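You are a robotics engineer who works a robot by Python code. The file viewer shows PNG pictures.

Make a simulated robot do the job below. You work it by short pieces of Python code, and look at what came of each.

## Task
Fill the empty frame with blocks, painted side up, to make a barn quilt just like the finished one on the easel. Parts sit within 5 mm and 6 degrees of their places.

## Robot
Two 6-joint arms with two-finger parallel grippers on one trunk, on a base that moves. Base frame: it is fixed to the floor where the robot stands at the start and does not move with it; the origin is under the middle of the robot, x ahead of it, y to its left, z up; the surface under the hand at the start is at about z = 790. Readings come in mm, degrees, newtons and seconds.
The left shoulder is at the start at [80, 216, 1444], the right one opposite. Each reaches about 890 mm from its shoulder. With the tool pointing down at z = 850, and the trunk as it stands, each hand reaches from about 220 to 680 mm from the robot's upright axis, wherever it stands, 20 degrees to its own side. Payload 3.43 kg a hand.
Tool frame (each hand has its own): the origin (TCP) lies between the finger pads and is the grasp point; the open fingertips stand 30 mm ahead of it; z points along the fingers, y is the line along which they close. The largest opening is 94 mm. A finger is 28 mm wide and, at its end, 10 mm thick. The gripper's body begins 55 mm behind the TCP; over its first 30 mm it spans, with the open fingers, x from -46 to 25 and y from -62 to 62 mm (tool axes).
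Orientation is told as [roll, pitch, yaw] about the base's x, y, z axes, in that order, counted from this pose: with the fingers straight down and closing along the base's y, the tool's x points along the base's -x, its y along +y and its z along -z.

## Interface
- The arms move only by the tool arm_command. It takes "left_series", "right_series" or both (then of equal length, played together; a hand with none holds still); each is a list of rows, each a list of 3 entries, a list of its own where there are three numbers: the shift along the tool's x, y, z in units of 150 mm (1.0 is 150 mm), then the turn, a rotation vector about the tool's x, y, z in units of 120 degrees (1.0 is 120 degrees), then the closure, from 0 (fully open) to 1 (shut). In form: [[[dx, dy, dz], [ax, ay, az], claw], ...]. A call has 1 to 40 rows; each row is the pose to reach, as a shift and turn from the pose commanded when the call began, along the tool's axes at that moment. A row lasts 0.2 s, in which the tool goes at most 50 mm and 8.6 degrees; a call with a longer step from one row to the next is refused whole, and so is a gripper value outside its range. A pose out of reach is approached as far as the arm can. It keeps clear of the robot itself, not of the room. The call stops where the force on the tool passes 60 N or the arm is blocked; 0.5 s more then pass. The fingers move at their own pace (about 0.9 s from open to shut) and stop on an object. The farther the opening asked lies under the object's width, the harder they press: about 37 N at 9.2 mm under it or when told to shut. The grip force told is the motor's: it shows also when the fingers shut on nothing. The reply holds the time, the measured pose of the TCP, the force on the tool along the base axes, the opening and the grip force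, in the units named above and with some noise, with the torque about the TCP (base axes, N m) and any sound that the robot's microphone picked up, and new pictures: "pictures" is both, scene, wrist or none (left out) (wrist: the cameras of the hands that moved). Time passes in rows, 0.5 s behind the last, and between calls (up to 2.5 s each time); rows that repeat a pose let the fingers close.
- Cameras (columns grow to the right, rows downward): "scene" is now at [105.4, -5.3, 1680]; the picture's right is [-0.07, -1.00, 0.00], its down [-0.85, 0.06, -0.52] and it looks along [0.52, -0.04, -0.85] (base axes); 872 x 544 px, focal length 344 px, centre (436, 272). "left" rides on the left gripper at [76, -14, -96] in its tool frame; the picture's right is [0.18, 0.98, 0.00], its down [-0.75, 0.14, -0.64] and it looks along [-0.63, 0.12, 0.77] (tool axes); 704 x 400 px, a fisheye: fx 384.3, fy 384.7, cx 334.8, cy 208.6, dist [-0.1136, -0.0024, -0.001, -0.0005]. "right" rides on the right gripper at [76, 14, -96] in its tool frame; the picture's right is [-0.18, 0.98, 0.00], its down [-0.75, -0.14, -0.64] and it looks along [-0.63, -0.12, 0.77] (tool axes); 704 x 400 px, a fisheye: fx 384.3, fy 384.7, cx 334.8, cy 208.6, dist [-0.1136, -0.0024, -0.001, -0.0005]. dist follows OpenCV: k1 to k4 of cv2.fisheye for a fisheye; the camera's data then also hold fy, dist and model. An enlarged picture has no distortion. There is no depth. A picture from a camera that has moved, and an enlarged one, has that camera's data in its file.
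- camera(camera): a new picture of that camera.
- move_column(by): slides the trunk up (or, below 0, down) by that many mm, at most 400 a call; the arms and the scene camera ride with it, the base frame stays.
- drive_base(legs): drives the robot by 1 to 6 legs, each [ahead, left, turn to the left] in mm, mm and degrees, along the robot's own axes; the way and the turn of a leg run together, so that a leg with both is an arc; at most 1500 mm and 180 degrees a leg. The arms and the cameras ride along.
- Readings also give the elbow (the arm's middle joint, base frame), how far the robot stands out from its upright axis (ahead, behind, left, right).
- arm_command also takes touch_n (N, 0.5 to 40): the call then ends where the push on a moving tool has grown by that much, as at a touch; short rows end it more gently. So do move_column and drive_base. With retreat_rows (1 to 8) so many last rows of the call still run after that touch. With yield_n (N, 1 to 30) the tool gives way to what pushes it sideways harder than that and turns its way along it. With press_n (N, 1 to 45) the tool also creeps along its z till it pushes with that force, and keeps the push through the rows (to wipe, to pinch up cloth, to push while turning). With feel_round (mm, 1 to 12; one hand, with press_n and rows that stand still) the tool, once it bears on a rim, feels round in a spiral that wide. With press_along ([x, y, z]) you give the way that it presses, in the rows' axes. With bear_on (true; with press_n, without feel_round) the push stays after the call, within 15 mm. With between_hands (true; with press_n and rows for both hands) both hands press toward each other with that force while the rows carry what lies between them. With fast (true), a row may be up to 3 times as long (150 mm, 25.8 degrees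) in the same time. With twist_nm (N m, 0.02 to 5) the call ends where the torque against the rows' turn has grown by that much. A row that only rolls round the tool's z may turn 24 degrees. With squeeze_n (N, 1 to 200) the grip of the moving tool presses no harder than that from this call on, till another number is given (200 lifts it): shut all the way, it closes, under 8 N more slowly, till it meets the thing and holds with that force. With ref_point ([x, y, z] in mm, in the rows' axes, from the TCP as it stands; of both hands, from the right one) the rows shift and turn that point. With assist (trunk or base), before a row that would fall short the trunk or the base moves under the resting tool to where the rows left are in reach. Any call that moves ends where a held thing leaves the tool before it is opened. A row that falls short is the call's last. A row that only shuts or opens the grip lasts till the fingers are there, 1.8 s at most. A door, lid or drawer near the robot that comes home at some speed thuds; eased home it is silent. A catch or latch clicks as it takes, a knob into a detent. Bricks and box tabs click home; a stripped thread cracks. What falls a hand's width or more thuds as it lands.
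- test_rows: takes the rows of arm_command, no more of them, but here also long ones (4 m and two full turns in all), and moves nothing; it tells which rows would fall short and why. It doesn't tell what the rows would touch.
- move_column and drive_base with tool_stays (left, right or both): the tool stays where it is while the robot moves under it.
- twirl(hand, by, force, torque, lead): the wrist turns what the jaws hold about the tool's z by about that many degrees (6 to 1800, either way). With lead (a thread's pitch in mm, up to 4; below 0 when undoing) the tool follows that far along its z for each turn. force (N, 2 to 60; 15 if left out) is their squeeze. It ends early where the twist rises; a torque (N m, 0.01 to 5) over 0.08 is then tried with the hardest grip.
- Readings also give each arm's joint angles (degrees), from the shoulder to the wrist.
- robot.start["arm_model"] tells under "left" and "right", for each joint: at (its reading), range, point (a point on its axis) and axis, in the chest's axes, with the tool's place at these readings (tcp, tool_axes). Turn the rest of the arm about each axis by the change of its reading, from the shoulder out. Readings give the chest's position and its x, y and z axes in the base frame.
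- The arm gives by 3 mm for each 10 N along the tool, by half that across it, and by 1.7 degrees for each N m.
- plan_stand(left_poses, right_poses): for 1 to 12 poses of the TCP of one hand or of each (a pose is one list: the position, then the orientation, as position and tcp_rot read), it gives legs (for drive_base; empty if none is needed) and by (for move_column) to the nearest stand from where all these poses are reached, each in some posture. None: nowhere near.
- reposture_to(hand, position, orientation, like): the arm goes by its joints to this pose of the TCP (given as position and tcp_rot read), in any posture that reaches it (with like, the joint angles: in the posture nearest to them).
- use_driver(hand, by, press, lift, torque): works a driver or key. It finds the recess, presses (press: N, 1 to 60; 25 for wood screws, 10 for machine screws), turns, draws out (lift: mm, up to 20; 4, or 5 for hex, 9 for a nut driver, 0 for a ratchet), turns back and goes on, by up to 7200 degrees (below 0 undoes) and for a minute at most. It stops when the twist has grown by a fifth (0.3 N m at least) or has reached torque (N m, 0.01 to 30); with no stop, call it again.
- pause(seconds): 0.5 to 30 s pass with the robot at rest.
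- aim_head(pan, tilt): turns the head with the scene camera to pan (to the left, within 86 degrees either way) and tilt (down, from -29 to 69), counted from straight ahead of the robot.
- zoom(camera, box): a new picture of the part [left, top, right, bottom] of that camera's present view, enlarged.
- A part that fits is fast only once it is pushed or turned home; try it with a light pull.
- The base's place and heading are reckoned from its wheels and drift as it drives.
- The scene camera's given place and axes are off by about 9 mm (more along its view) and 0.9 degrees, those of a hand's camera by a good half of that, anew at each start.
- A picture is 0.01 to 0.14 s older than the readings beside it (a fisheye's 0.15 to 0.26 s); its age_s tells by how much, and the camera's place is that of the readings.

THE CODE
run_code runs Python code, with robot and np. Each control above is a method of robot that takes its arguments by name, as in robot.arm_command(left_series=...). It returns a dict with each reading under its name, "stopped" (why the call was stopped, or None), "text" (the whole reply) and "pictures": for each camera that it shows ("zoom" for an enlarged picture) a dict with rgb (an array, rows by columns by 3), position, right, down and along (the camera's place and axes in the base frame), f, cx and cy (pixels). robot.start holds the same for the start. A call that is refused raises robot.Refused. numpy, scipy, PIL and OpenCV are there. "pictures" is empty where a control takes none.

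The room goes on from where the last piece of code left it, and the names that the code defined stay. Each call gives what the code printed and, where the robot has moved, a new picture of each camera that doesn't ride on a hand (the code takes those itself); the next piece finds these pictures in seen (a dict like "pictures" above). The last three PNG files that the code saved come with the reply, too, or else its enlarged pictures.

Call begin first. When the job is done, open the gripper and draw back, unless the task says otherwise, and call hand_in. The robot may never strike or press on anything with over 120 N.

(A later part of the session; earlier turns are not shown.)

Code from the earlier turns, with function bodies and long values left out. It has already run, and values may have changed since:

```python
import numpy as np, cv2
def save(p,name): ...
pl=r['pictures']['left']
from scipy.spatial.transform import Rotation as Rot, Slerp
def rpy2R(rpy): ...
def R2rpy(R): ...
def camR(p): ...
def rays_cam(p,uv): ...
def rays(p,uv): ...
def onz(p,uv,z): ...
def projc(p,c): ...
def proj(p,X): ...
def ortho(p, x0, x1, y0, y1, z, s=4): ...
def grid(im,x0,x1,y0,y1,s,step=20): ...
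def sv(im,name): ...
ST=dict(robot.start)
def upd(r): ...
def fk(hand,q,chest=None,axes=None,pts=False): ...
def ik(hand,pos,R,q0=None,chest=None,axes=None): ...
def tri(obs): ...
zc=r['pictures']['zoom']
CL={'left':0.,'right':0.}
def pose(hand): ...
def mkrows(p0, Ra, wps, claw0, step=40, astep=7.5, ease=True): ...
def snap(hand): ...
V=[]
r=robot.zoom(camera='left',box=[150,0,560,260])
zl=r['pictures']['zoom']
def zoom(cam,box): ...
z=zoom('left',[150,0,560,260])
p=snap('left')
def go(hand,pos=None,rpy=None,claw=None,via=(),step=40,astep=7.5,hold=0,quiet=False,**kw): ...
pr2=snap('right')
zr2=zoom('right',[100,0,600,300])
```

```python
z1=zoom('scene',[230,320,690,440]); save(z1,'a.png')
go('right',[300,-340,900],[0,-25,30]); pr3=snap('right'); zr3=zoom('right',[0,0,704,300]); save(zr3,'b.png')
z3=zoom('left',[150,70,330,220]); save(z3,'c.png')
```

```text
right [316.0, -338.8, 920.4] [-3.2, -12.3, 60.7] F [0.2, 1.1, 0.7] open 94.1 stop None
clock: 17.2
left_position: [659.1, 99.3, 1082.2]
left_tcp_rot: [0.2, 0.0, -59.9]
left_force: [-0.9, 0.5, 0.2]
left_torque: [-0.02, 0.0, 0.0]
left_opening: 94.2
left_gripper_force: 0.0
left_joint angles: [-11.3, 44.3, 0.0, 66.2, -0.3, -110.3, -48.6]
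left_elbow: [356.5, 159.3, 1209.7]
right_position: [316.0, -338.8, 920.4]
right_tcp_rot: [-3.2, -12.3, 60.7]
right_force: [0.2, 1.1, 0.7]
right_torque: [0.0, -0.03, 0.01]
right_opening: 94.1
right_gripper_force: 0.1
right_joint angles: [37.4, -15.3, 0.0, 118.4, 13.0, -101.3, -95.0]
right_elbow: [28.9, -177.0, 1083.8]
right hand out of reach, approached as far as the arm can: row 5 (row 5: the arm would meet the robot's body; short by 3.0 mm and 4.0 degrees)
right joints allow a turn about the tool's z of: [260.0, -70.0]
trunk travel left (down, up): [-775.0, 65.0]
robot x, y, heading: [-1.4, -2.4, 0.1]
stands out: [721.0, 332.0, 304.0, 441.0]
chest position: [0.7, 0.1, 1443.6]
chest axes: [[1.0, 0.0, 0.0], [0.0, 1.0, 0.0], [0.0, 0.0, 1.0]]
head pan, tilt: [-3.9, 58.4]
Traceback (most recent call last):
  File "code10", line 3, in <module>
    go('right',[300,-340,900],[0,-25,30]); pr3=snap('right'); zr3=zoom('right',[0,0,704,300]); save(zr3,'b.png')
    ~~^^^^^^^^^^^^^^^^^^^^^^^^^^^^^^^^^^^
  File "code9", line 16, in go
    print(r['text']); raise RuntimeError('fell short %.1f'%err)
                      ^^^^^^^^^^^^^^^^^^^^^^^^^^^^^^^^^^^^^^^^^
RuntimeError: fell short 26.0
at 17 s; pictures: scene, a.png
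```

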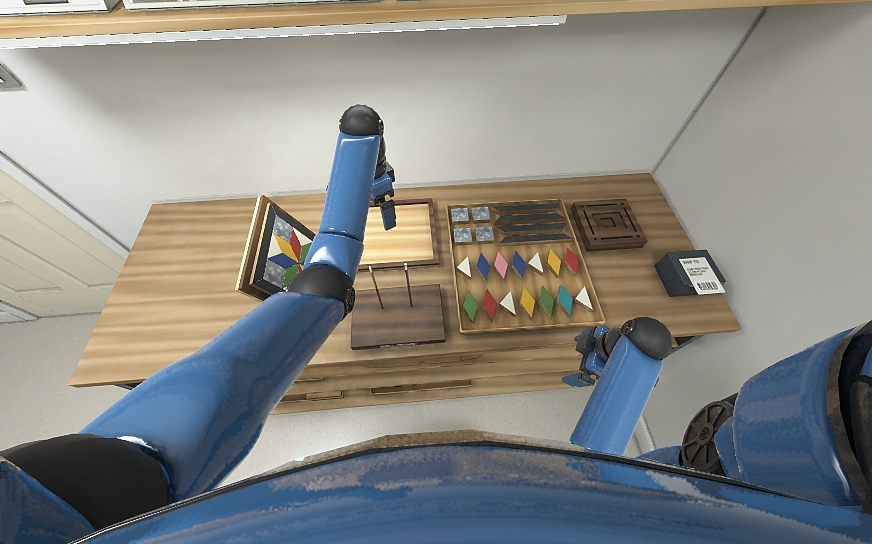

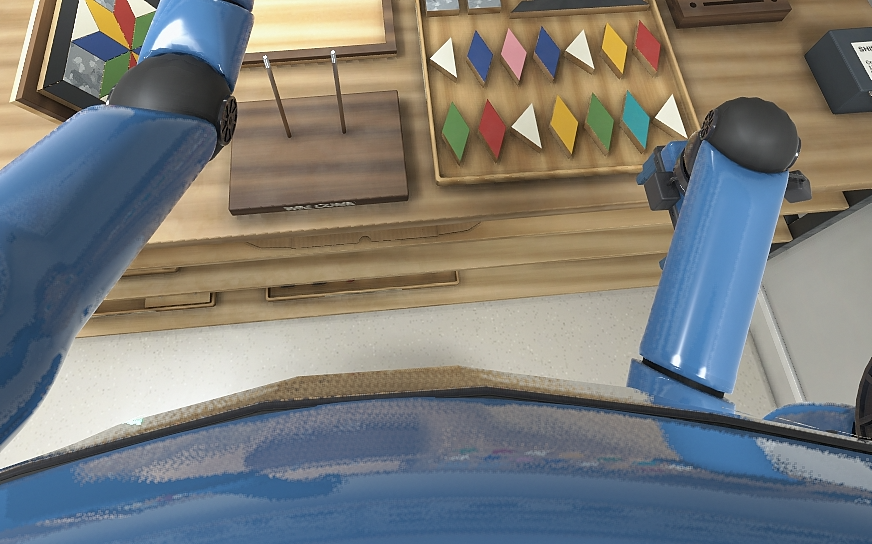

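```python
def plane(p,a,b):
    d=rays(p,[a,b]); n=np.cross(d[0],d[1]); n/=np.linalg.norm(n); return n,n@np.array(p['position'])
def line2(pa,a,b,pb,c,d,ys=(-400,0,300)):
    n1,d1=plane(pa,a,b); n2,d2=plane(pb,c,d)
    return np.array([np.linalg.solve(np.array([n1,n2,[0,1,0]]),[d1,d2,y]) for y in ys])
print('lowest',line2(z1,[90,336],[655,287],zr2,[222,0],[340,515]))
print('top edge',line2(z1,[150,245],[650,204],zr2,[98,0],[290,520]))
pr3=snap('right'); zr3=zoom('right',[0,0,704,300]); save(zr3,'b.png')
z3=zoom('left',[150,70,330,220]); save(z3,'c.png')
for zz in (100,200,280): print(zz,onz(zr2,[[366,280],[372,245],[400,222],[445,218],[370,360],[378,418],[470,230]],zz)[:,:2].round().tolist())
```

```text
lowest [[ 421.78 -400.     95.1 ]
 [ 412.72    0.    111.95]
 [ 405.92  300.    124.59]]
top edge [[ 344.27 -400.    956.81]
 [ 275.88    0.   1149.64]
 [ 224.59  300.   1294.27]]
100 [[215.0, -195.0], [195.0, -269.0], [128.0, -303.0], [25.0, -292.0], [220.0, 26.0], [208.0, 240.0], [-35.0, -257.0]]
200 [[226.0, -218.0], [208.0, -285.0], [148.0, -315.0], [56.0, -305.0], [231.0, -22.0], [220.0, 170.0], [3.0, -274.0]]
280 [[235.0, -237.0], [219.0, -298.0], [164.0, -325.0], [81.0, -316.0], [239.0, -59.0], [229.0, 114.0], [33.0, -287.0]]
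at 17 s; pictures: b.png, c.png
```

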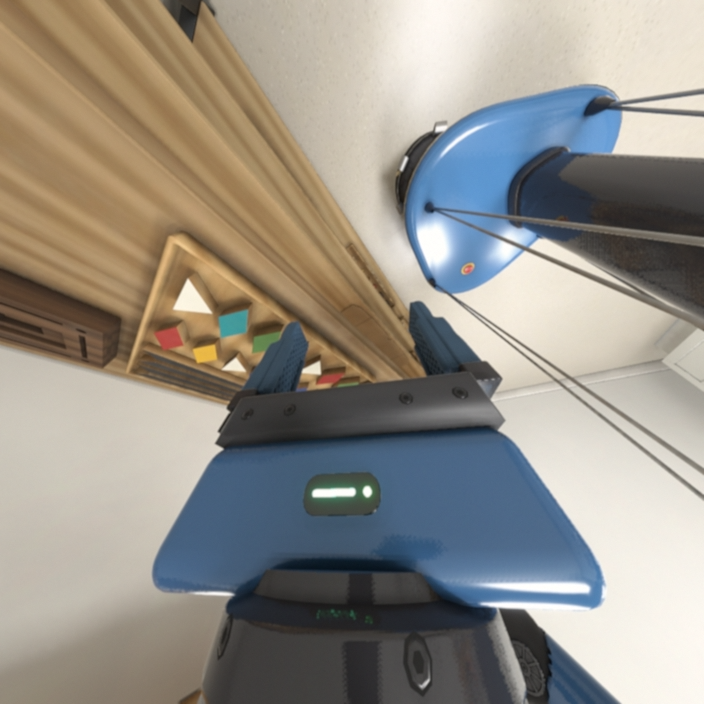

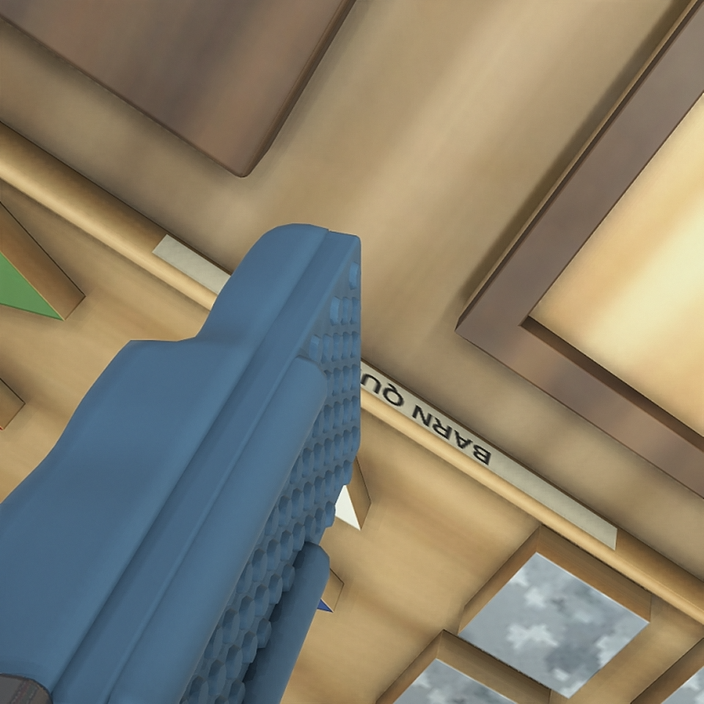

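```python
print('NR',tri([(pl,[175,40]),(V[3],[251,122])]))
print('NL',tri([(pl,[430,68]),(V[0],[349,118]),(V[1],[282,152]),(V[2],[196,85])]))
print('FL',tri([(pl,[377,254]),(V[1],[90,105]),(V[3],[560,123])]))
print('FR',tri([(V[0],[69,28]),(V[3],[411,239])]))
print('rodR top',tri([(V[1],[567,186]),(V[3],[69,57])]))
print('rodR base',tri([(V[1],[464,61]),(V[2],[396,139])]))
print('rodL base',tri([(V[1],[432,122]),(V[2],[328,160]),(zl,[472,196])]))
print('easel top far',tri([(pl,[612,318]),(robot.start['pictures']['scene'],[262,195])]))
ims=[grid(ortho(p,620,980,-100,280,802,1.2),620,980,-100,280,1.2,50) for p in (pl,V[0],V[1],V[3])]
sv(np.vstack([np.hstack(ims[:2]),np.hstack(ims[2:])]),'a.png')
```

```text
NR (array([657.3, -27.1, 833.1]), [0.3, 0.3])
NL (array([656.4, 226.1, 803.9]), [2.9, 3.7, 3.0, 3.4])
FL (array([912.1, 220.9, 826.1]), [12.7, 6.3, 10.0])
FR (array([904.1, -34.2, 833.5]), [0.1, 0.1])
rodR top (array([ 514. ,   44.3, 1019.7]), [3.6, 3.6])
rodR base (array([523.6,  39.9, 824.9]), [0.6, 0.6])
rodL base (array([515. , 123.1, 811.1]), [0.9, 3.0, 3.2])
easel top far (array([ 727.6,  377.6, 1062.2]), [4.2, 4.2])
at 17 s; pictures: a.png
```

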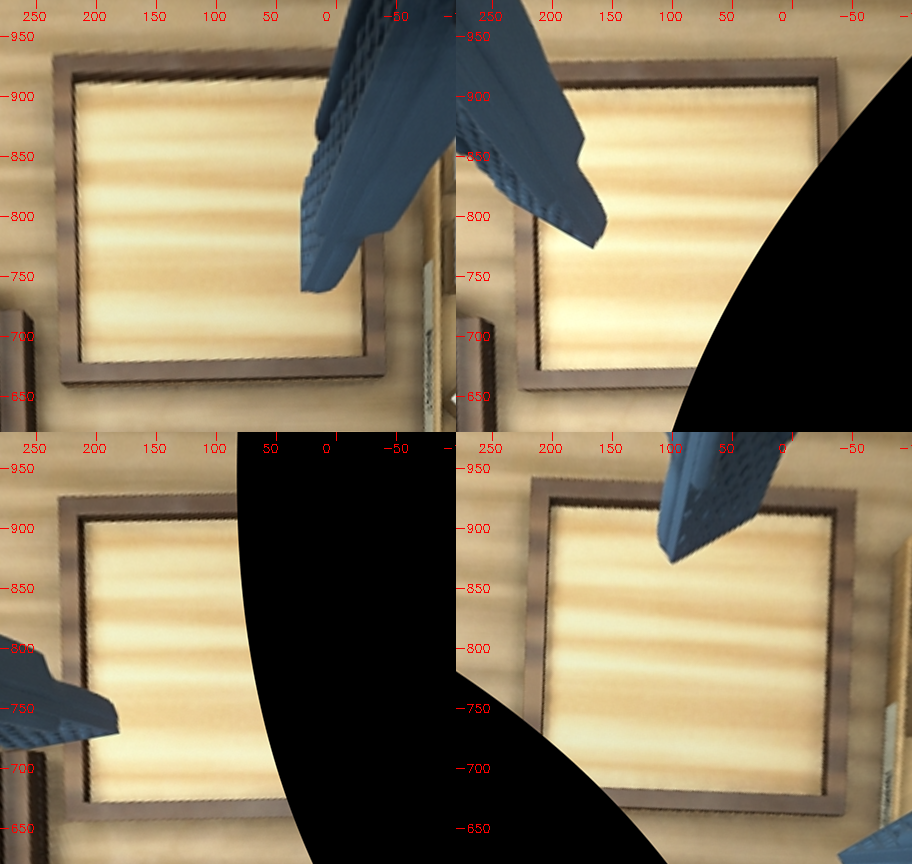

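```python
r=upd(robot.aim_head(pan=-65,tilt=45)); h1=r['pictures']['scene']; save(h1,'a.png')
r=upd(robot.aim_head(pan=-20,tilt=20)); h2=r['pictures']['scene']; save(h2,'b.png')
r=upd(robot.aim_head(pan=60,tilt=35)); h3=r['pictures']['scene']; save(h3,'c.png')
r=upd(robot.aim_head(pan=-4,tilt=50))
```

```text
at 24 s; pictures: scene, a.png, b.png, c.png
```

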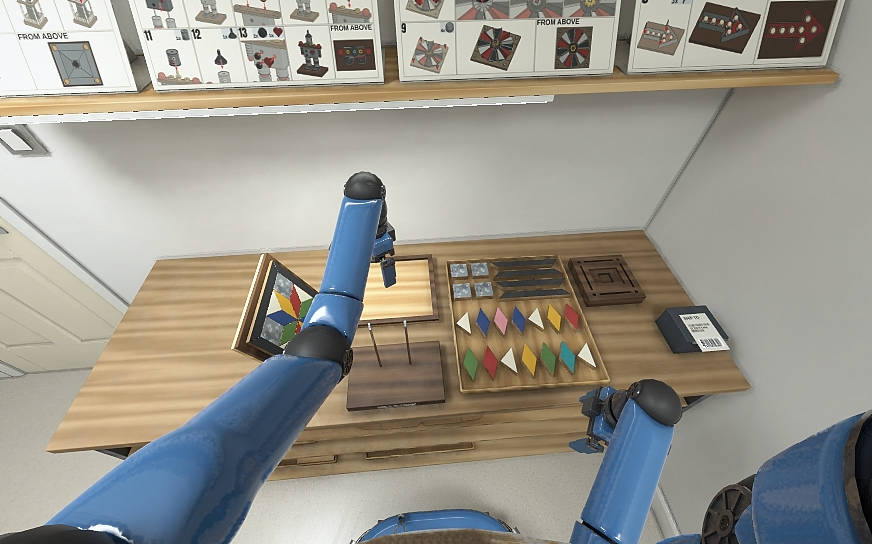

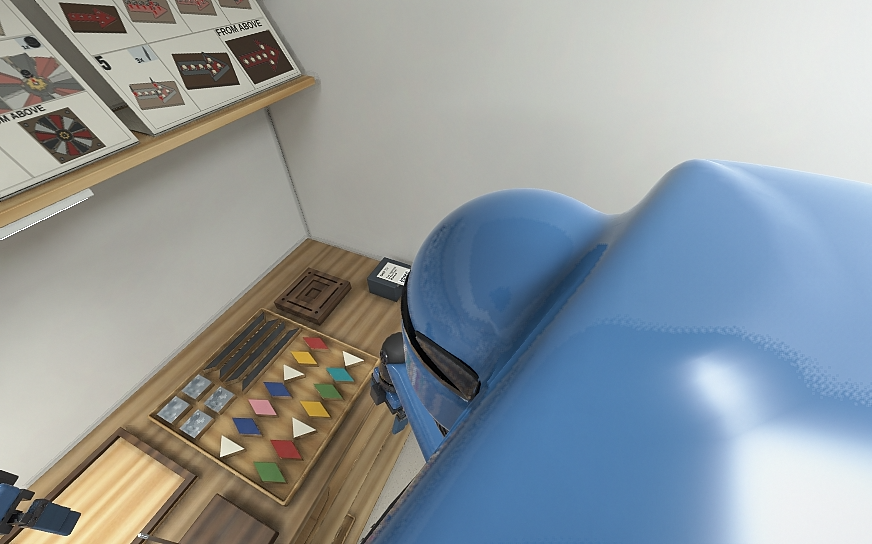

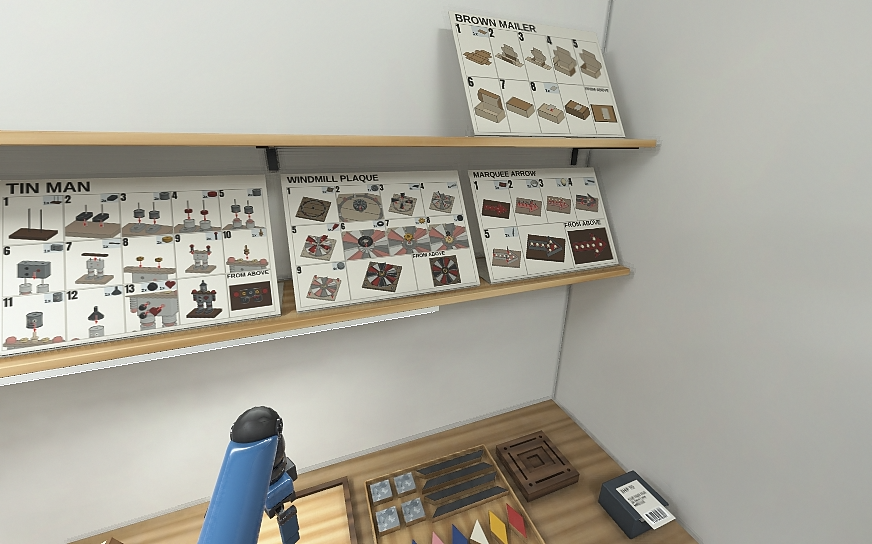

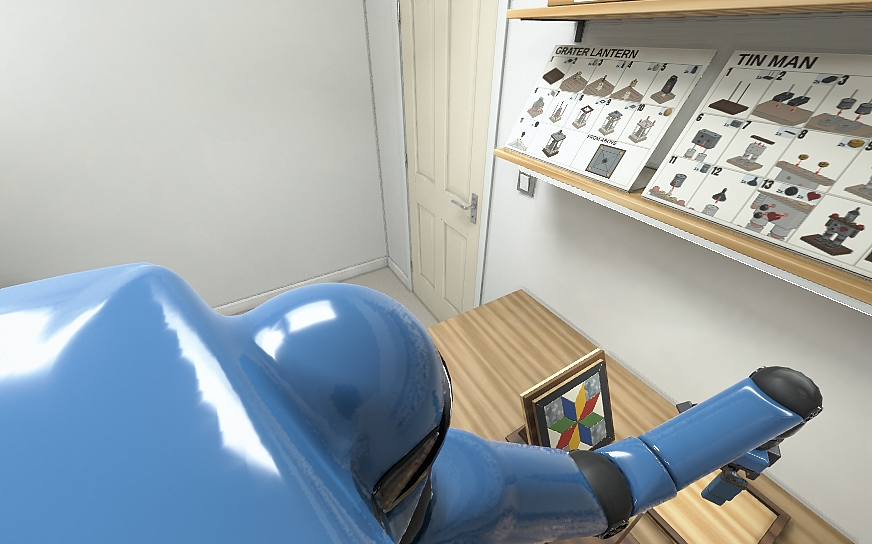

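```python
c=onz(h2,[[553,399]],785)[0]; print('corner',c)
def onplane(p,uv,ax,val):
    d=rays(p,uv); o=np.array(p['position']); t=(val-o[ax])/d[:,ax]; return o+d*t[:,None]
print('shelf front end',onplane(h2,[[628,277],[652,147]],1,c[1]+20))
print('wall',onz(h2,[[553,399],[700,540]],785))
r=upd(robot.aim_head(pan=25,tilt=0)); save(r['pictures']['scene'],'a.png')
r=upd(robot.aim_head(pan=30,tilt=45)); h4=r['pictures']['scene']; save(h4,'b.png')
uv=proj(h4,[700,330,930])[0]; z=zoom('scene',[uv[0]-90,uv[1]-70,uv[0]+90,uv[1]+70]); save(z,'c.png'); zeasel=z
```

```text
corner [1030.94 -869.43  785.  ]
shelf front end [[ 790.15 -849.43 1401.79]
 [ 797.01 -849.43 1743.88]]
wall [[1030.94 -869.43  785.  ]
 [ 459.11 -885.86  785.  ]]
at 27 s; pictures: scene, a.png, b.png, c.png
```

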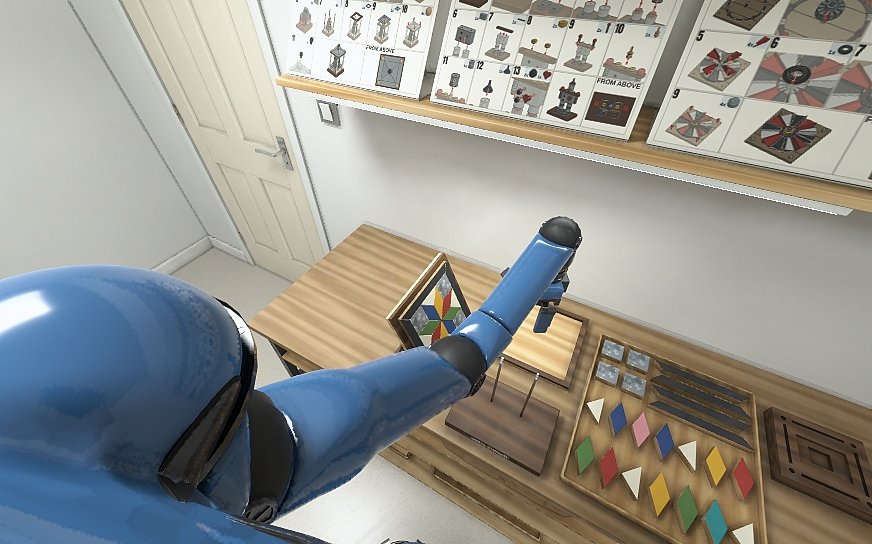

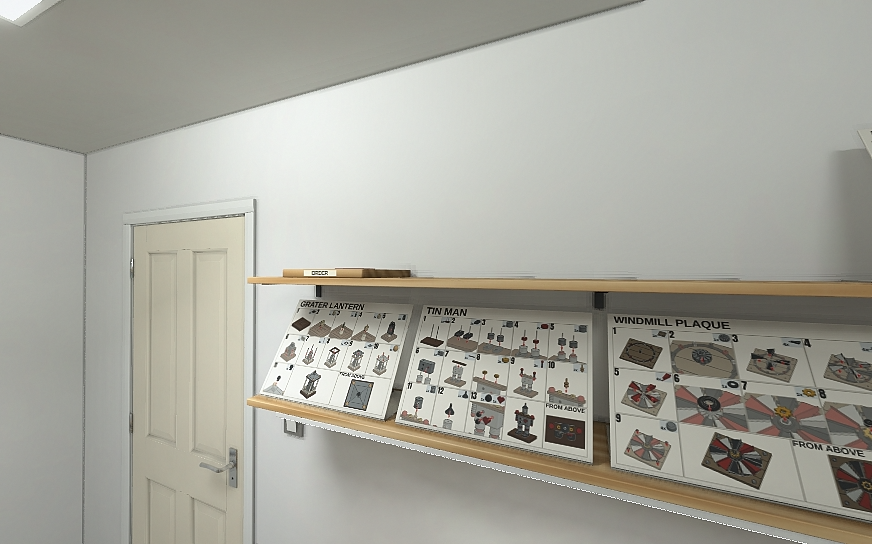

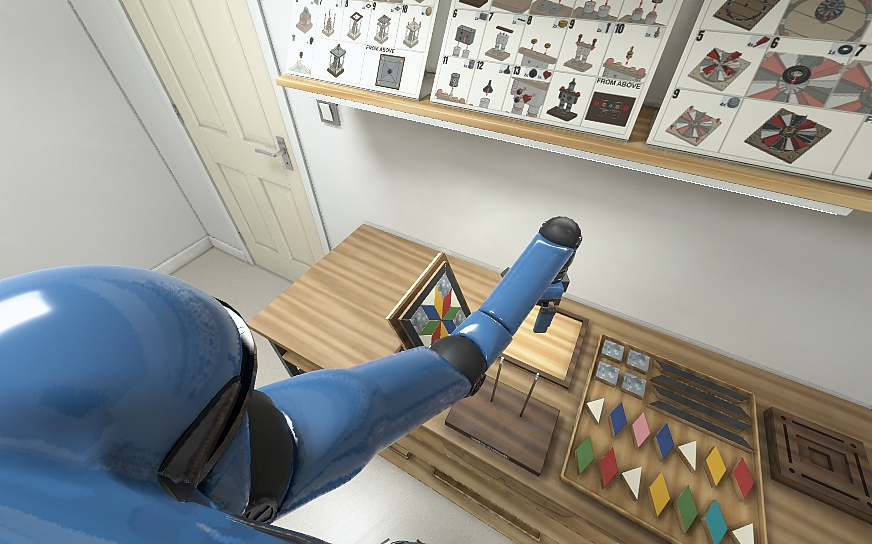

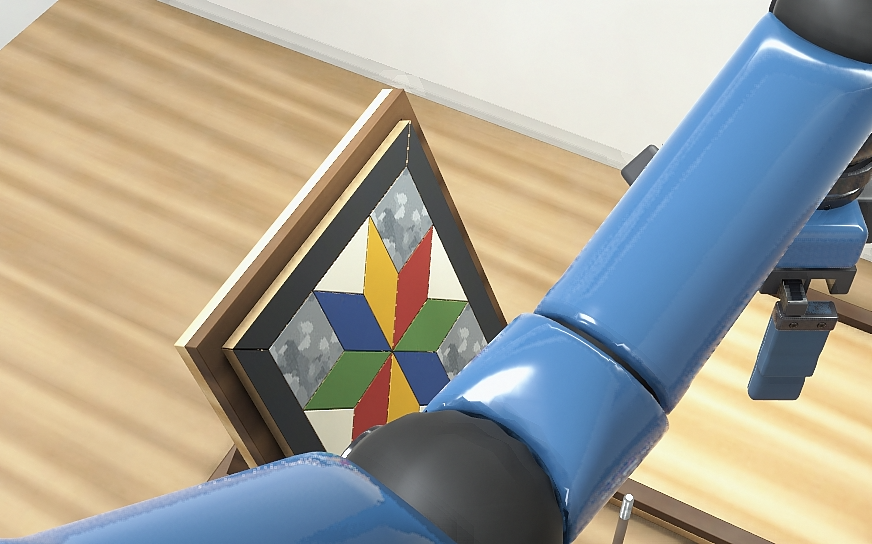

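```python
r=upd(robot.drive_base(legs=[[0,0,-35]])); print(r['stopped'],r['robot x, y, heading'],r['left_position'],r['left_tcp_rot'])
p,R=pose('left')
go('left',[570,-260,930],[0,0,-40])
r=upd(robot.drive_base(legs=[[0,0,-30]],tool_stays='left')); print(r['text'])
r=upd(robot.aim_head(pan=60,tilt=55))
```

```text
None [0.1, 2.6, -35.8] [593.8, -302.7, 1082.3] [0.4, 0.2, -95.5]
left [570.9, -260.0, 930.2] [-0.3, 0.0, -39.9] F [0.3, 0.4, 0.0] open 94.2 stop None
clock: 35.9
left_position: [568.4, -266.5, 930.7]
left_tcp_rot: [-0.2, 0.0, -40.8]
left_force: [0.2, 0.3, 0.1]
left_torque: [-0.01, 0.0, 0.0]
left_opening: 94.2
left_gripper_force: 0.1
left_joint angles: [26.8, 13.6, 0.0, 89.5, 0.2, -103.0, -1.3]
left_elbow: [319.6, -64.3, 1101.3]
right_position: [-183.5, -426.6, 920.2]
right_tcp_rot: [-3.3, -12.5, -5.3]
right_force: [0.0, 0.5, -0.3]
right_torque: [0.0, 0.01, 0.0]
right_opening: 94.1
right_gripper_force: 0.1
right_joint angles: [37.5, -15.3, 0.0, 118.4, 12.9, -101.3, -95.3]
right_elbow: [-149.6, -101.2, 1083.7]
trunk travel left (down, up): [-775.0, 65.0]
robot x, y, heading: [1.3, -4.0, -66.1]
stands out: [523.0, 399.0, 476.0, 442.0]
chest position: [0.2, -1.0, 1444.0]
chest axes: [[0.4038, -0.9149, -0.0002], [0.9149, 0.4038, 0.0], [0.0, -0.0002, 1.0]]
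head pan, tilt: [30.0, 45.0]
at 37 s; pictures: scene
```

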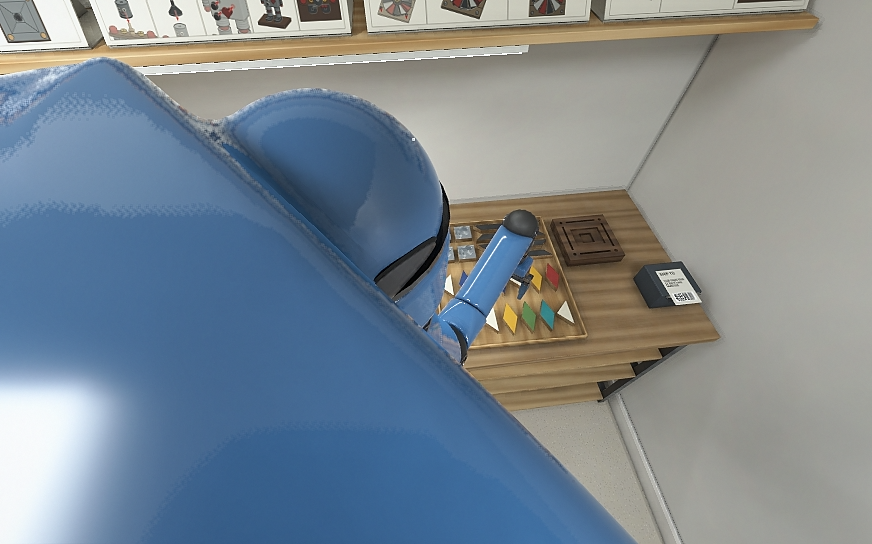

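```python
print(ik('left',np.array([340,-330,920]),rpy2R([0,0,70])))
go('left',[340,-330,920],[0,0,70]); zb1=zoom('left',[130,0,560,250]); save(zb1,'a.png'); print(zb1['position'])
```

```text
(array([  -6.01,    1.06,    0.  ,  103.23,    0.  , -104.28,  142.18]), np.float64(2.6954268820762617e-13))
left [338.9, -328.8, 918.8] [-0.1, 0.1, 70.4] F [0.4, 0.3, 0.8] open 94.2 stop None
[ 326.9 -405.7 1016.4]
at 41 s; pictures: scene, a.png
```

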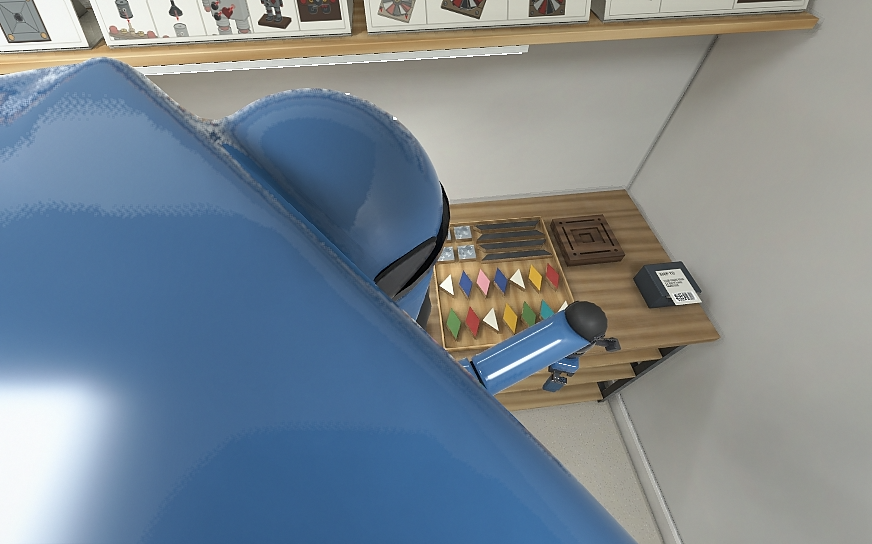

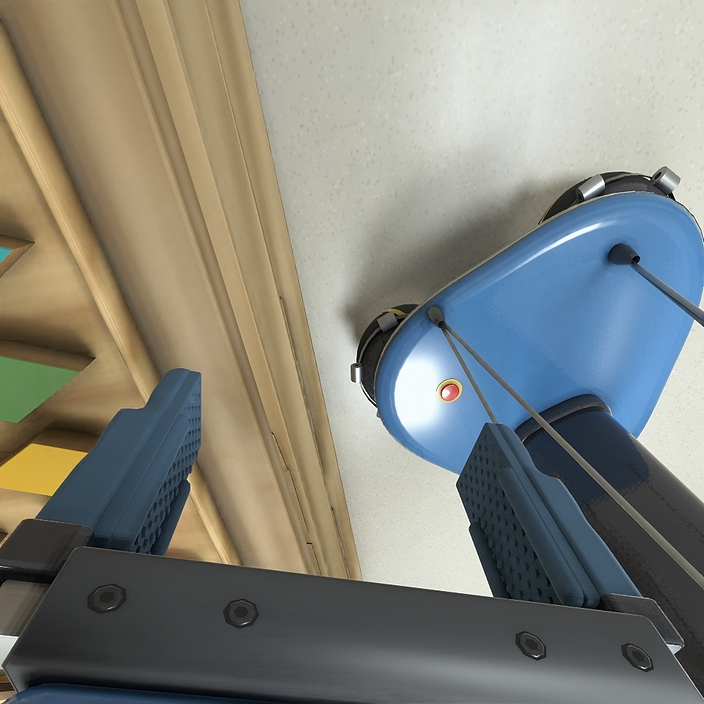

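```python
for zz in (80,110,150): print(zz,onz(zb1,[[351,374],[357,350],[240,0],[320,390],[362,580]],zz)[:,:2].round().tolist())
def drive_world(dx,dy,**kw):
    h=np.radians(ST['robot x, y, heading'][2]); a=dx*np.cos(h)+dy*np.sin(h); l=-dx*np.sin(h)+dy*np.cos(h)
    r=upd(robot.drive_base(legs=[[float(a),float(l),0]],**kw)); print(r['stopped'],r['robot x, y, heading'],r['left_position'],r['left_tcp_rot']); return r
r=drive_world(35,-110)
zb2=zoom('left',[130,0,560,250]); save(zb2,'a.png')
```

```text
80 [[336.0, 7.0], [316.0, -46.0], [426.0, -580.0], [412.0, 34.0], [386.0, 736.0]]
110 [[335.0, -7.0], [316.0, -58.0], [423.0, -575.0], [409.0, 20.0], [384.0, 699.0]]
150 [[335.0, -24.0], [317.0, -73.0], [419.0, -567.0], [406.0, 1.0], [382.0, 650.0]]
None [35.6, -111.2, -66.1] [373.7, -441.6, 917.5] [0.2, 0.0, 70.1]
at 42 s; pictures: scene, a.png
```

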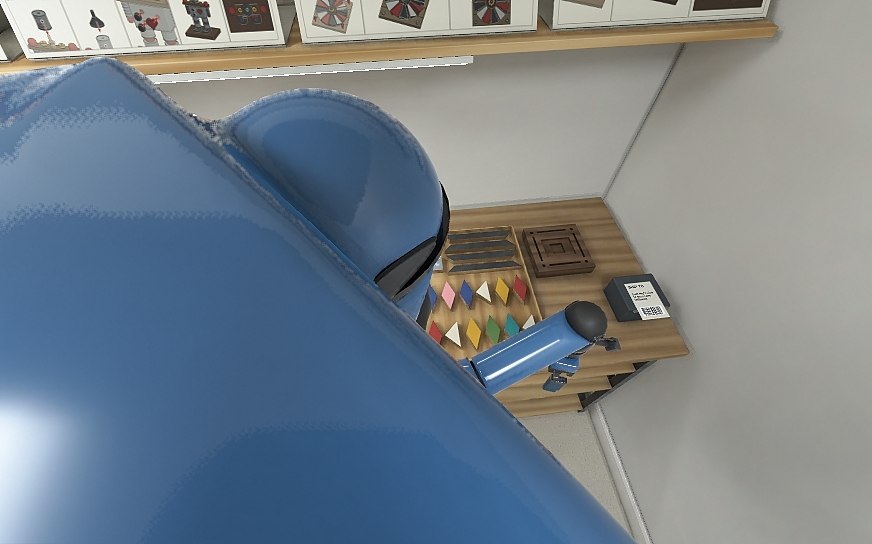

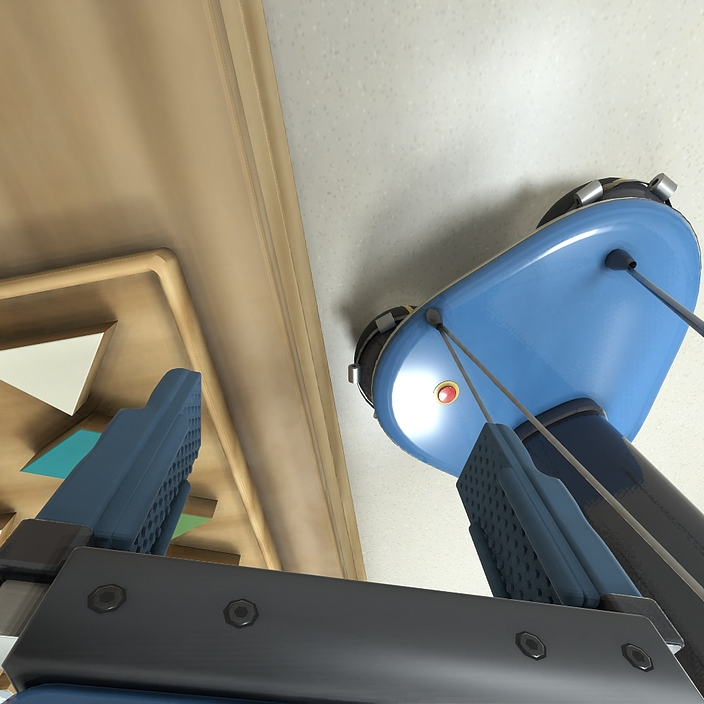

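```python
print(onz(zb2,[[348,374],[327,390]],110))
RODS=[np.array([520,119.]),np.array([521,40.])]; RODTOP=1042
def segdist(a,b,c,d):
    s=np.linspace(0,1,40)[:,None]; P=a+(b-a)*s; u=d-c; t=np.clip((P-c)@u/(u@u),0,1)[:,None]
    return np.linalg.norm(P-(c+u*t),axis=1).min()
def clearance(q,chest=None,axes=None):
    T,R,P=fk('left',q,chest,axes,pts=True)
    caps=[(P[1],P[3],55),(P[3],P[4],52),(P[4],P[5],45),(P[5],T+R@[0,0,-100],50),(T+R@[0,-45,-85],T+R@[0,45,-85],45),(T+R@[76,-14,-96],T+R@[60,-14,-130],30),(T+R@[0,0,-50],T+R@[0,0,20],40)]
    return min(segdist(a,b,np.r_[r,800],np.r_[r,RODTOP])-rad-4 for a,b,rad in caps for r in RODS)
def axesH(h):
    return Rot.from_euler('z',h,degrees=True).as_matrix()
def best(bx,by,h,pos,yaw=0):
    out=None
    for cz in range(1500,1060,-20):
        q,e=ik('left',np.array(pos,float),rpy2R([0,0,yaw]),[60,30,0,50,0,-80,0],np.array([bx,by,cz]),axesH(h))
        if e<.5 and q[3]>32:
            return cz,round(q[0]),round(q[3]),round(q[5]),round(clearance(q,np.array([bx,by,cz]),axesH(h)))
    return None
T=[(902,93),(902,60),(688,93),(795,200),(860,158),(730,158),(868,93),(795,166),(530,-130),(520,-450),(885,-365),(885,-330),(860,-205)]
for by in (-80,-110,-140):
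    print(by,[ (t,best(60,by,-66,[t[0],t[1],835])) for t in T])
```

```text
[[ 377.72 -115.27  110.  ]
 [ 429.68  -85.14  110.  ]]
-80 [((902, 93), (1260, 80, 36, -90, 18)), ((902, 60), (1280, 78, 36, -88, 32)), ((688, 93), (1500, 88, 59, -74, -2)), ((795, 200), (1380, 94, 40, -80, 26)), ((860, 158), (1320, 87, 32, -83, 31)), ((730, 158), (1480, 93, 42, -71, 23)), ((868, 93), (1340, 81, 35, -82, 37)), ((795, 166), (1420, 91, 33, -73, 50)), ((530, -130), (1500, 51, 93, -78, 76)), ((520, -450), (1500, 7, 53, -72, 253)), ((885, -365), (1120, 39, 34, -101, 141)), ((885, -330), (1200, 42, 35, -95, 145)), ((860, -205), (1360, 52, 36, -81, 137))]
-110 [((902, 93), (1240, 83, 35, -91, 23)), ((902, 60), (1260, 80, 36, -90, 35)), ((688, 93), (1500, 91, 55, -73, 5)), ((795, 200), (1360, 96, 38, -82, 20)), ((860, 158), (1280, 90, 37, -89, 7)), ((730, 158), (1480, 96, 34, -67, 36)), ((868, 93), (1320, 84, 36, -84, 34)), ((795, 166), (1400, 93, 33, -75, 42)), ((530, -130), (1500, 58, 94, -78, 76)), ((520, -450), (1500, 9, 60, -75, 254)), ((885, -365), (1200, 42, 33, -94, 175)), ((885, -330), (1240, 44, 35, -91, 173)), ((860, -205), (1380, 55, 33, -77, 161))]
-140 [((902, 93), (1200, 86, 36, -95, 24)), ((902, 60), (1240, 83, 35, -91, 44)), ((688, 93), (1500, 95, 51, -72, 13)), ((795, 200), (1340, 99, 34, -82, 20)), ((860, 158), (1260, 92, 32, -88, 15)), ((730, 158), (1460, 99, 35, -70, 27)), ((868, 93), (1300, 87, 35, -86, 39)), ((795, 166), (1360, 96, 39, -82, 14)), ((530, -130), (1500, 65, 94, -78, 76)), ((520, -450), (1500, 11, 67, -77, 261)), ((885, -365), (1240, 44, 33, -91, 203)), ((885, -330), (1280, 47, 32, -86, 203)), ((860, -205), (1380, 58, 36, -79, 168))]
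at 42 s; pictures: none, as the robot has not moved
```

```python
r=drive_world(27,0,touch_n=10)
zb3=zoom('left',[250,60,420,200]); save(zb3,'a.png'); print(onz(zb3,[[352,352]],110))
go('left',[560,-290,930],[0,0,0]); p=snap('left'); save(p,'b.png')
z=zoom('left',[170,0,520,250]); save(z,'c.png'); print({k:v for k,v in z.items() if k!='rgb'})
print(repr(z['right']),z['right'].tolist(),z['f'],z['cx'],z['cy'])
```

```text
None [64.0, -108.8, -66.1] [399.7, -438.7, 918.6] [-0.1, 0.2, 70.2]
[[463.14 -56.35 110.  ]]
left [560.9, -289.2, 929.2] [-0.2, -0.1, -0.2] F [0.0, 0.1, -0.2] open 94.2 stop None
{'position': array([ 482.9, -303.3, 1026.9]), 'right': array([-0.18,  0.98, -0.  ]), 'down': array([0.75, 0.14, 0.64]), 'along': array([ 0.63,  0.11, -0.77]), 'f': 576.5, 'cx': 324.7, 'cy': 530.1, 'age_s': 0.233, 'tcp': array([ 560.9, -289.2,  929.2]), 'rot': array([-0.2, -0.1, -0.2]), 'hand': 'left'}
array([-0.18,  0.98, -0.  ]) [-0.1831, 0.9831, -0.0036] 576.5 324.7 530.1
at 46 s; pictures: scene, a.png, b.png, c.png
```

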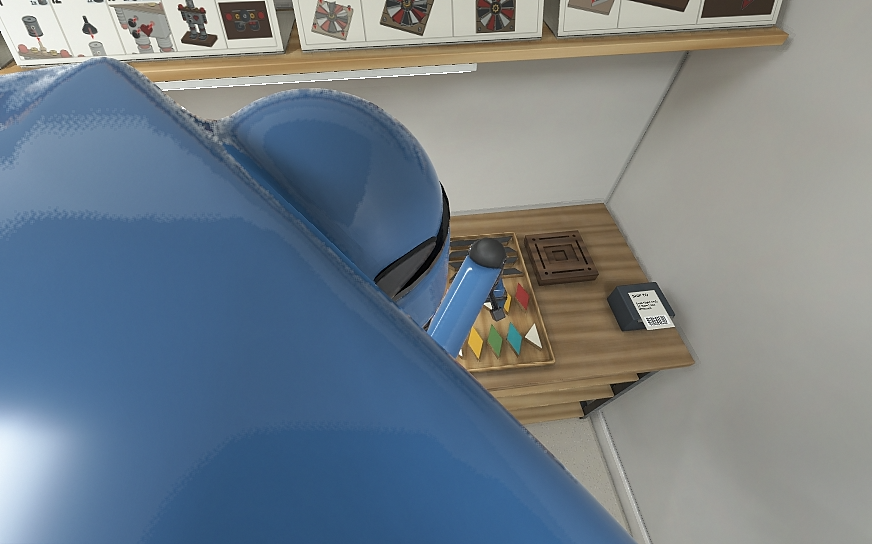

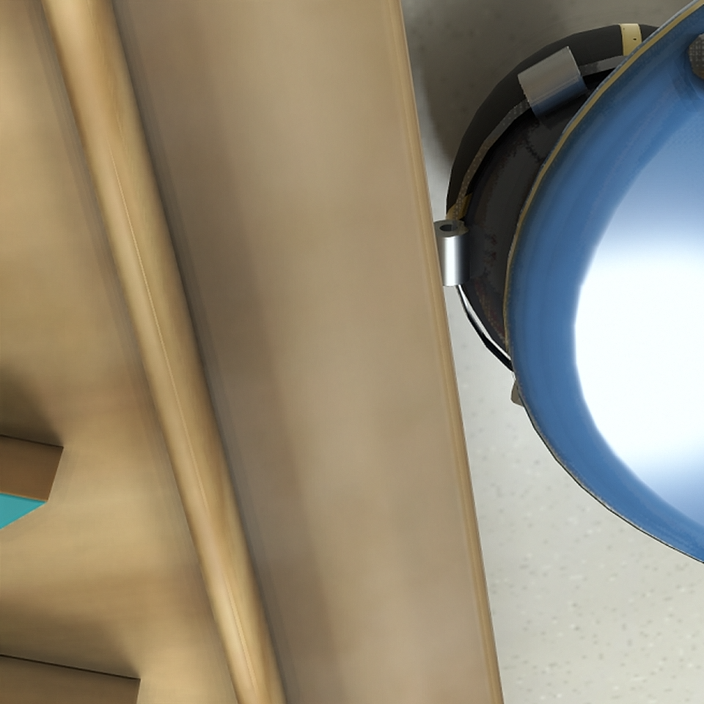

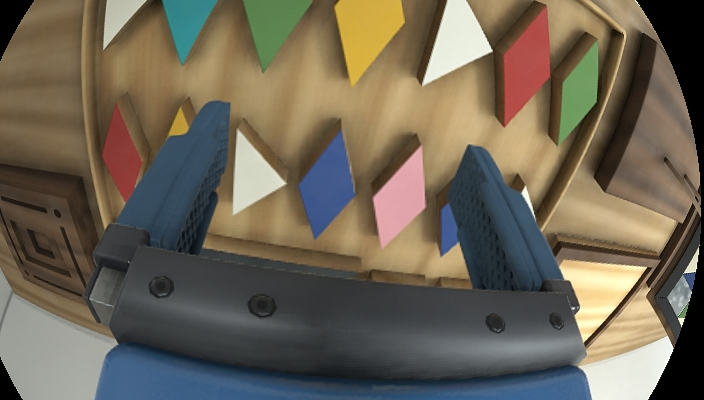

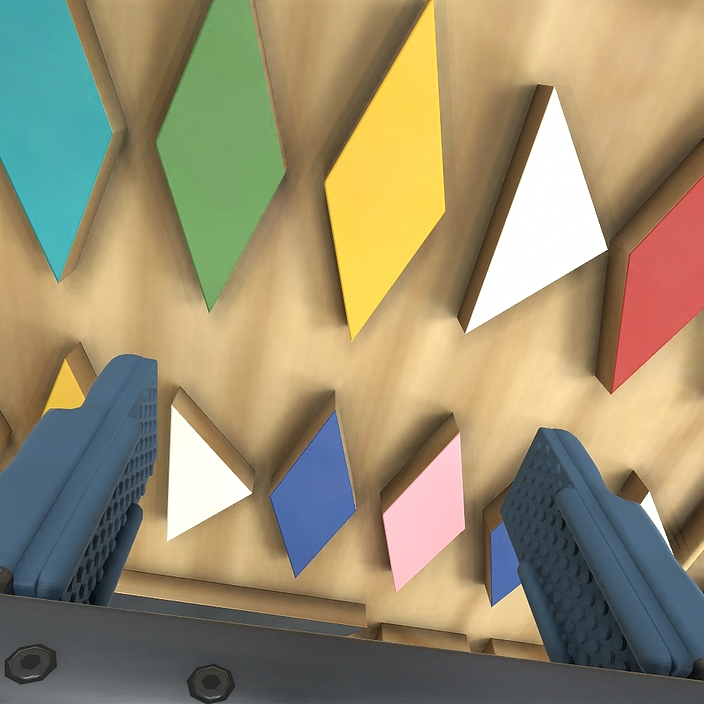

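```python
A=[];B=[]
for i in range(6):
    r=upd(robot.pause(seconds=.5)); p=snap('left'); A.append(np.r_[r['left_position'],r['left_tcp_rot'],r['chest position']]); B.append(np.r_[p['position'],p['right']*1000,p['along']*1000])
print(np.array(A)); print(np.array(B))
def settle(t=.6): return upd(robot.pause(seconds=t))
CAL=[]
def calview(pos,rpy):
    go('left',pos,rpy); settle(1.0); z=zoom('left',[170,30,520,250]); CAL.append(z); return z
for pos,rpy in [([600,-290,930],[0,0,0]),([640,-250,900],[0,0,-40]),([600,-330,900],[0,0,-90]),([560,-300,900],[0,0,-140]),([600,-300,880],[0,0,-45]),([620,-280,880],[0,0,30]),([580,-250,920],[0,0,70])]:
    print(ik('left',np.array(pos,float),rpy2R(rpy))); calview(pos,rpy)
sv(np.vstack([np.hstack([cv2.resize(c['rgb'],(352,352)) for c in CAL[:4]]),np.hstack([cv2.resize(c['rgb'],(352,352)) for c in CAL[3:7]])]),'a.png')
```

```text
[[ 561.2 -289.2  928.8   -0.1   -0.2   -0.1   61.7 -108.5 1443.4]
 [ 561.1 -289.3  928.9    0.     0.     0.1   61.5 -108.6 1443.4]
 [ 561.  -289.3  928.9    0.     0.     0.1   61.5 -108.6 1443.4]
 [ 561.1 -289.2  928.9   -0.1    0.     0.1   61.5 -108.5 1443.4]
 [ 561.1 -289.2  928.9   -0.1    0.     0.1   61.5 -108.5 1443.4]
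 [ 561.1 -289.2  928.9   -0.1    0.     0.1   61.5 -108.6 1443.4]]
[[ 483.8 -303.9 1026.1 -184.6  982.8   -0.8  631.4  118.1 -766.3]
 [ 483.6 -304.  1026.1 -184.9  982.7   -0.7  631.6  118.4 -766.2]
 [ 483.6 -304.  1026.1 -185.   982.7   -0.8  631.6  118.4 -766.2]
 [ 483.6 -304.  1026.1 -185.   982.7   -0.8  631.5  118.3 -766.2]
 [ 483.6 -304.  1026.1 -185.   982.7   -0.8  631.5  118.4 -766.2]
 [ 483.6 -304.  1026.1 -185.   982.7   -0.8  631.5  118.4 -766.2]]
(array([  33.9 ,    2.11,    0.  ,  103.94,   -0.01, -106.05,   32.31]), np.float64(2.737685216107815e-13))
left [600.0, -289.5, 931.3] [-0.1, 0.1, 0.1] F [0.8, -1.5, -0.1] open 94.2 stop None
(array([  42.19,    4.14,    0.  ,   96.16,   -0.  , -100.28,  -15.98]), np.float64(3.4521551596659295e-12))
left [641.5, -250.9, 900.9] [0.0, 0.4, -40.3] F [0.2, -0.2, 0.6] open 94.2 stop None
(array([  28.88,    5.16,    0.  ,   94.92,   -0.01, -100.07,  -52.66]), np.float64(1.7230585826205784e-12))
left [598.6, -330.0, 899.0] [0.2, 0.3, -90.3] F [-0.1, -0.7, 0.3] open 94.2 stop None
(array([  28.84,   -2.74,    0.  ,  103.95,   -0.01, -101.21, -102.63]), np.float64(2.0323573625151835e-13))
left [560.6, -300.8, 900.1] [-0.1, 0.0, -140.3] F [0.5, 0.1, -0.1] open 94.2 stop None
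(array([ 32.63,   2.27,   0.  ,  94.79,  -0.  , -97.06, -11.41]), np.float64(1.2421239234177633e-13))
left [599.2, -300.4, 878.2] [-0.2, 0.1, -44.9] F [0.2, -0.2, -0.7] open 94.2 stop None
(array([ 36.84,   3.32,   0.  ,  93.56,  -0.  , -96.88,  59.37]), np.float64(2.640125948224075e-13))
left [620.3, -280.8, 881.3] [-0.1, -0.1, 30.5] F [1.2, 0.7, -0.3] open 94.2 stop None
(array([  37.98,   -3.99,    0.  ,  108.87,   -0.01, -104.87,   98.23]), np.float64(3.9073566123029e-13))
left [580.4, -248.7, 920.6] [0.0, 0.1, 70.4] F [-1.1, 0.5, 0.0] open 94.2 stop None
at 69 s; pictures: scene, a.png
```

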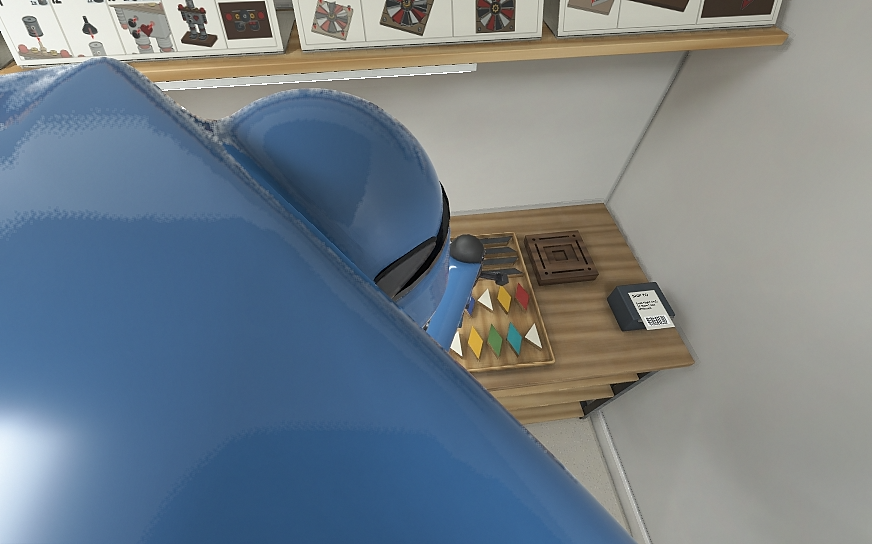

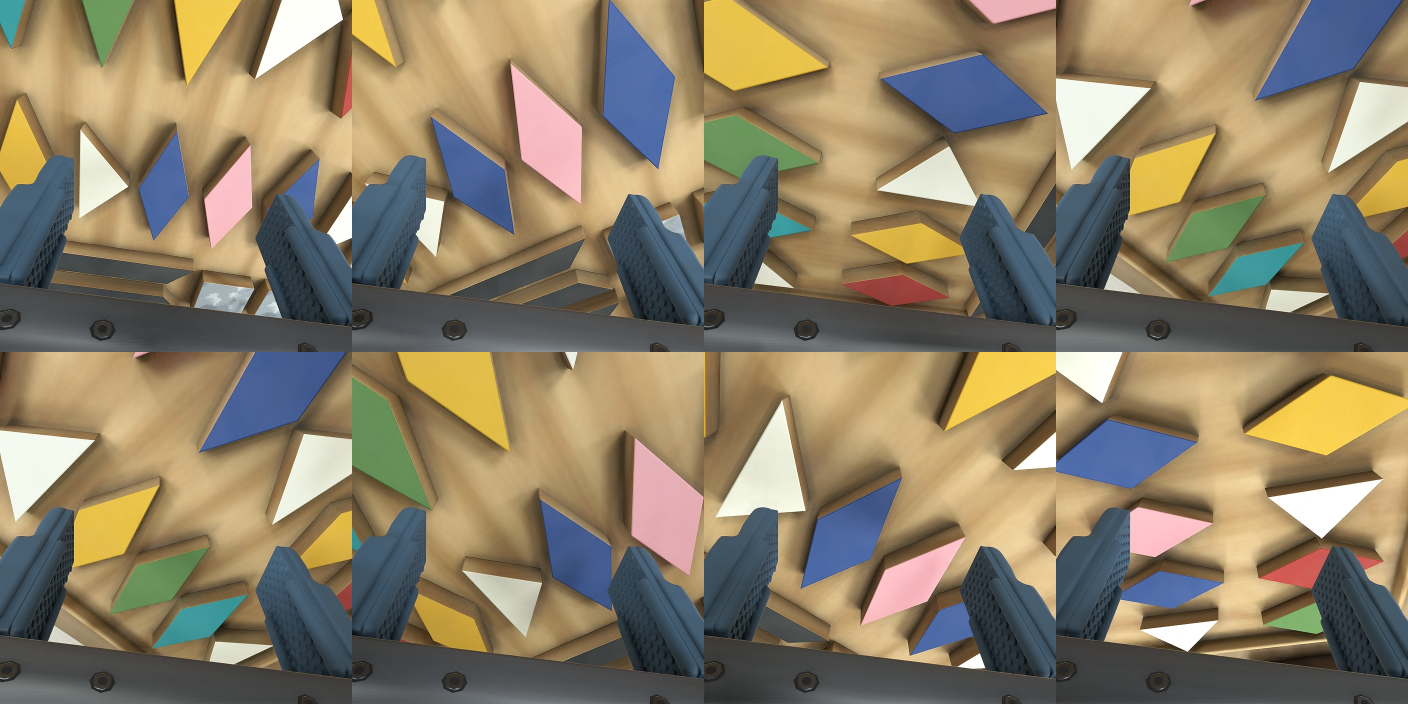

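```python
from scipy.ndimage import map_coordinates
for c in CAL:
    Rt=rpy2R(c['rot']); print(Rt.T@(c['position']-c['tcp']), (Rt.T@camR(c)).T.ravel()*100)
HE=np.zeros(6)   # correction in camera frame: rotvec(deg), shift(mm)
def corr(p,he=None,dv=None):
    he=HE if he is None else he
    if dv is not None: he=he+dv
    R=camR(p); q=dict(p); q['position']=np.array(p['position'])+R@he[3:]
    R2=R@Rot.from_rotvec(np.radians(he[:3])).as_matrix(); q['right'],q['down'],q['along']=R2.T
    return q
im=[grid(ortho(c,450,760,-490,-90,806,1.1),450,760,-490,-90,1.1,50) for c in (CAL[0],CAL[2],CAL[3],CAL[6])]
sv(np.vstack([np.hstack(im[:2]),np.hstack(im[2:])]),'a.png')
```

```text
[ 76.42 -13.77 -97.3 ] [ 18.42  98.29  -0.02 -75.39  14.12 -64.17 -63.07  11.83  76.7 ]
[ 77.2  -13.53 -96.47] [ 18.5   98.27  -0.25 -75.43  14.04 -64.13 -62.99  12.05  76.73]
[ 76.04 -13.93 -96.34] [ 18.41  98.29  -0.01 -75.25  14.09 -64.34 -63.24  11.86  76.55]
[ 77.34 -14.08 -96.  ] [ 18.35  98.3    0.18 -75.41  14.19 -64.13 -63.07  11.63  76.73]
[ 76.47 -13.99 -97.62] [ 18.41  98.29  -0.08 -75.25  14.04 -64.34 -63.23  11.9   76.55]
[ 75.43 -13.97 -97.33] [ 18.44  98.28   0.41 -75.42  14.42 -64.06 -63.02  11.5   76.79]
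[ 77.5  -15.22 -94.96] [ 18.46  98.28  -0.01 -75.26  14.12 -64.31 -63.21  11.88  76.58]
at 69 s; pictures: a.png
```

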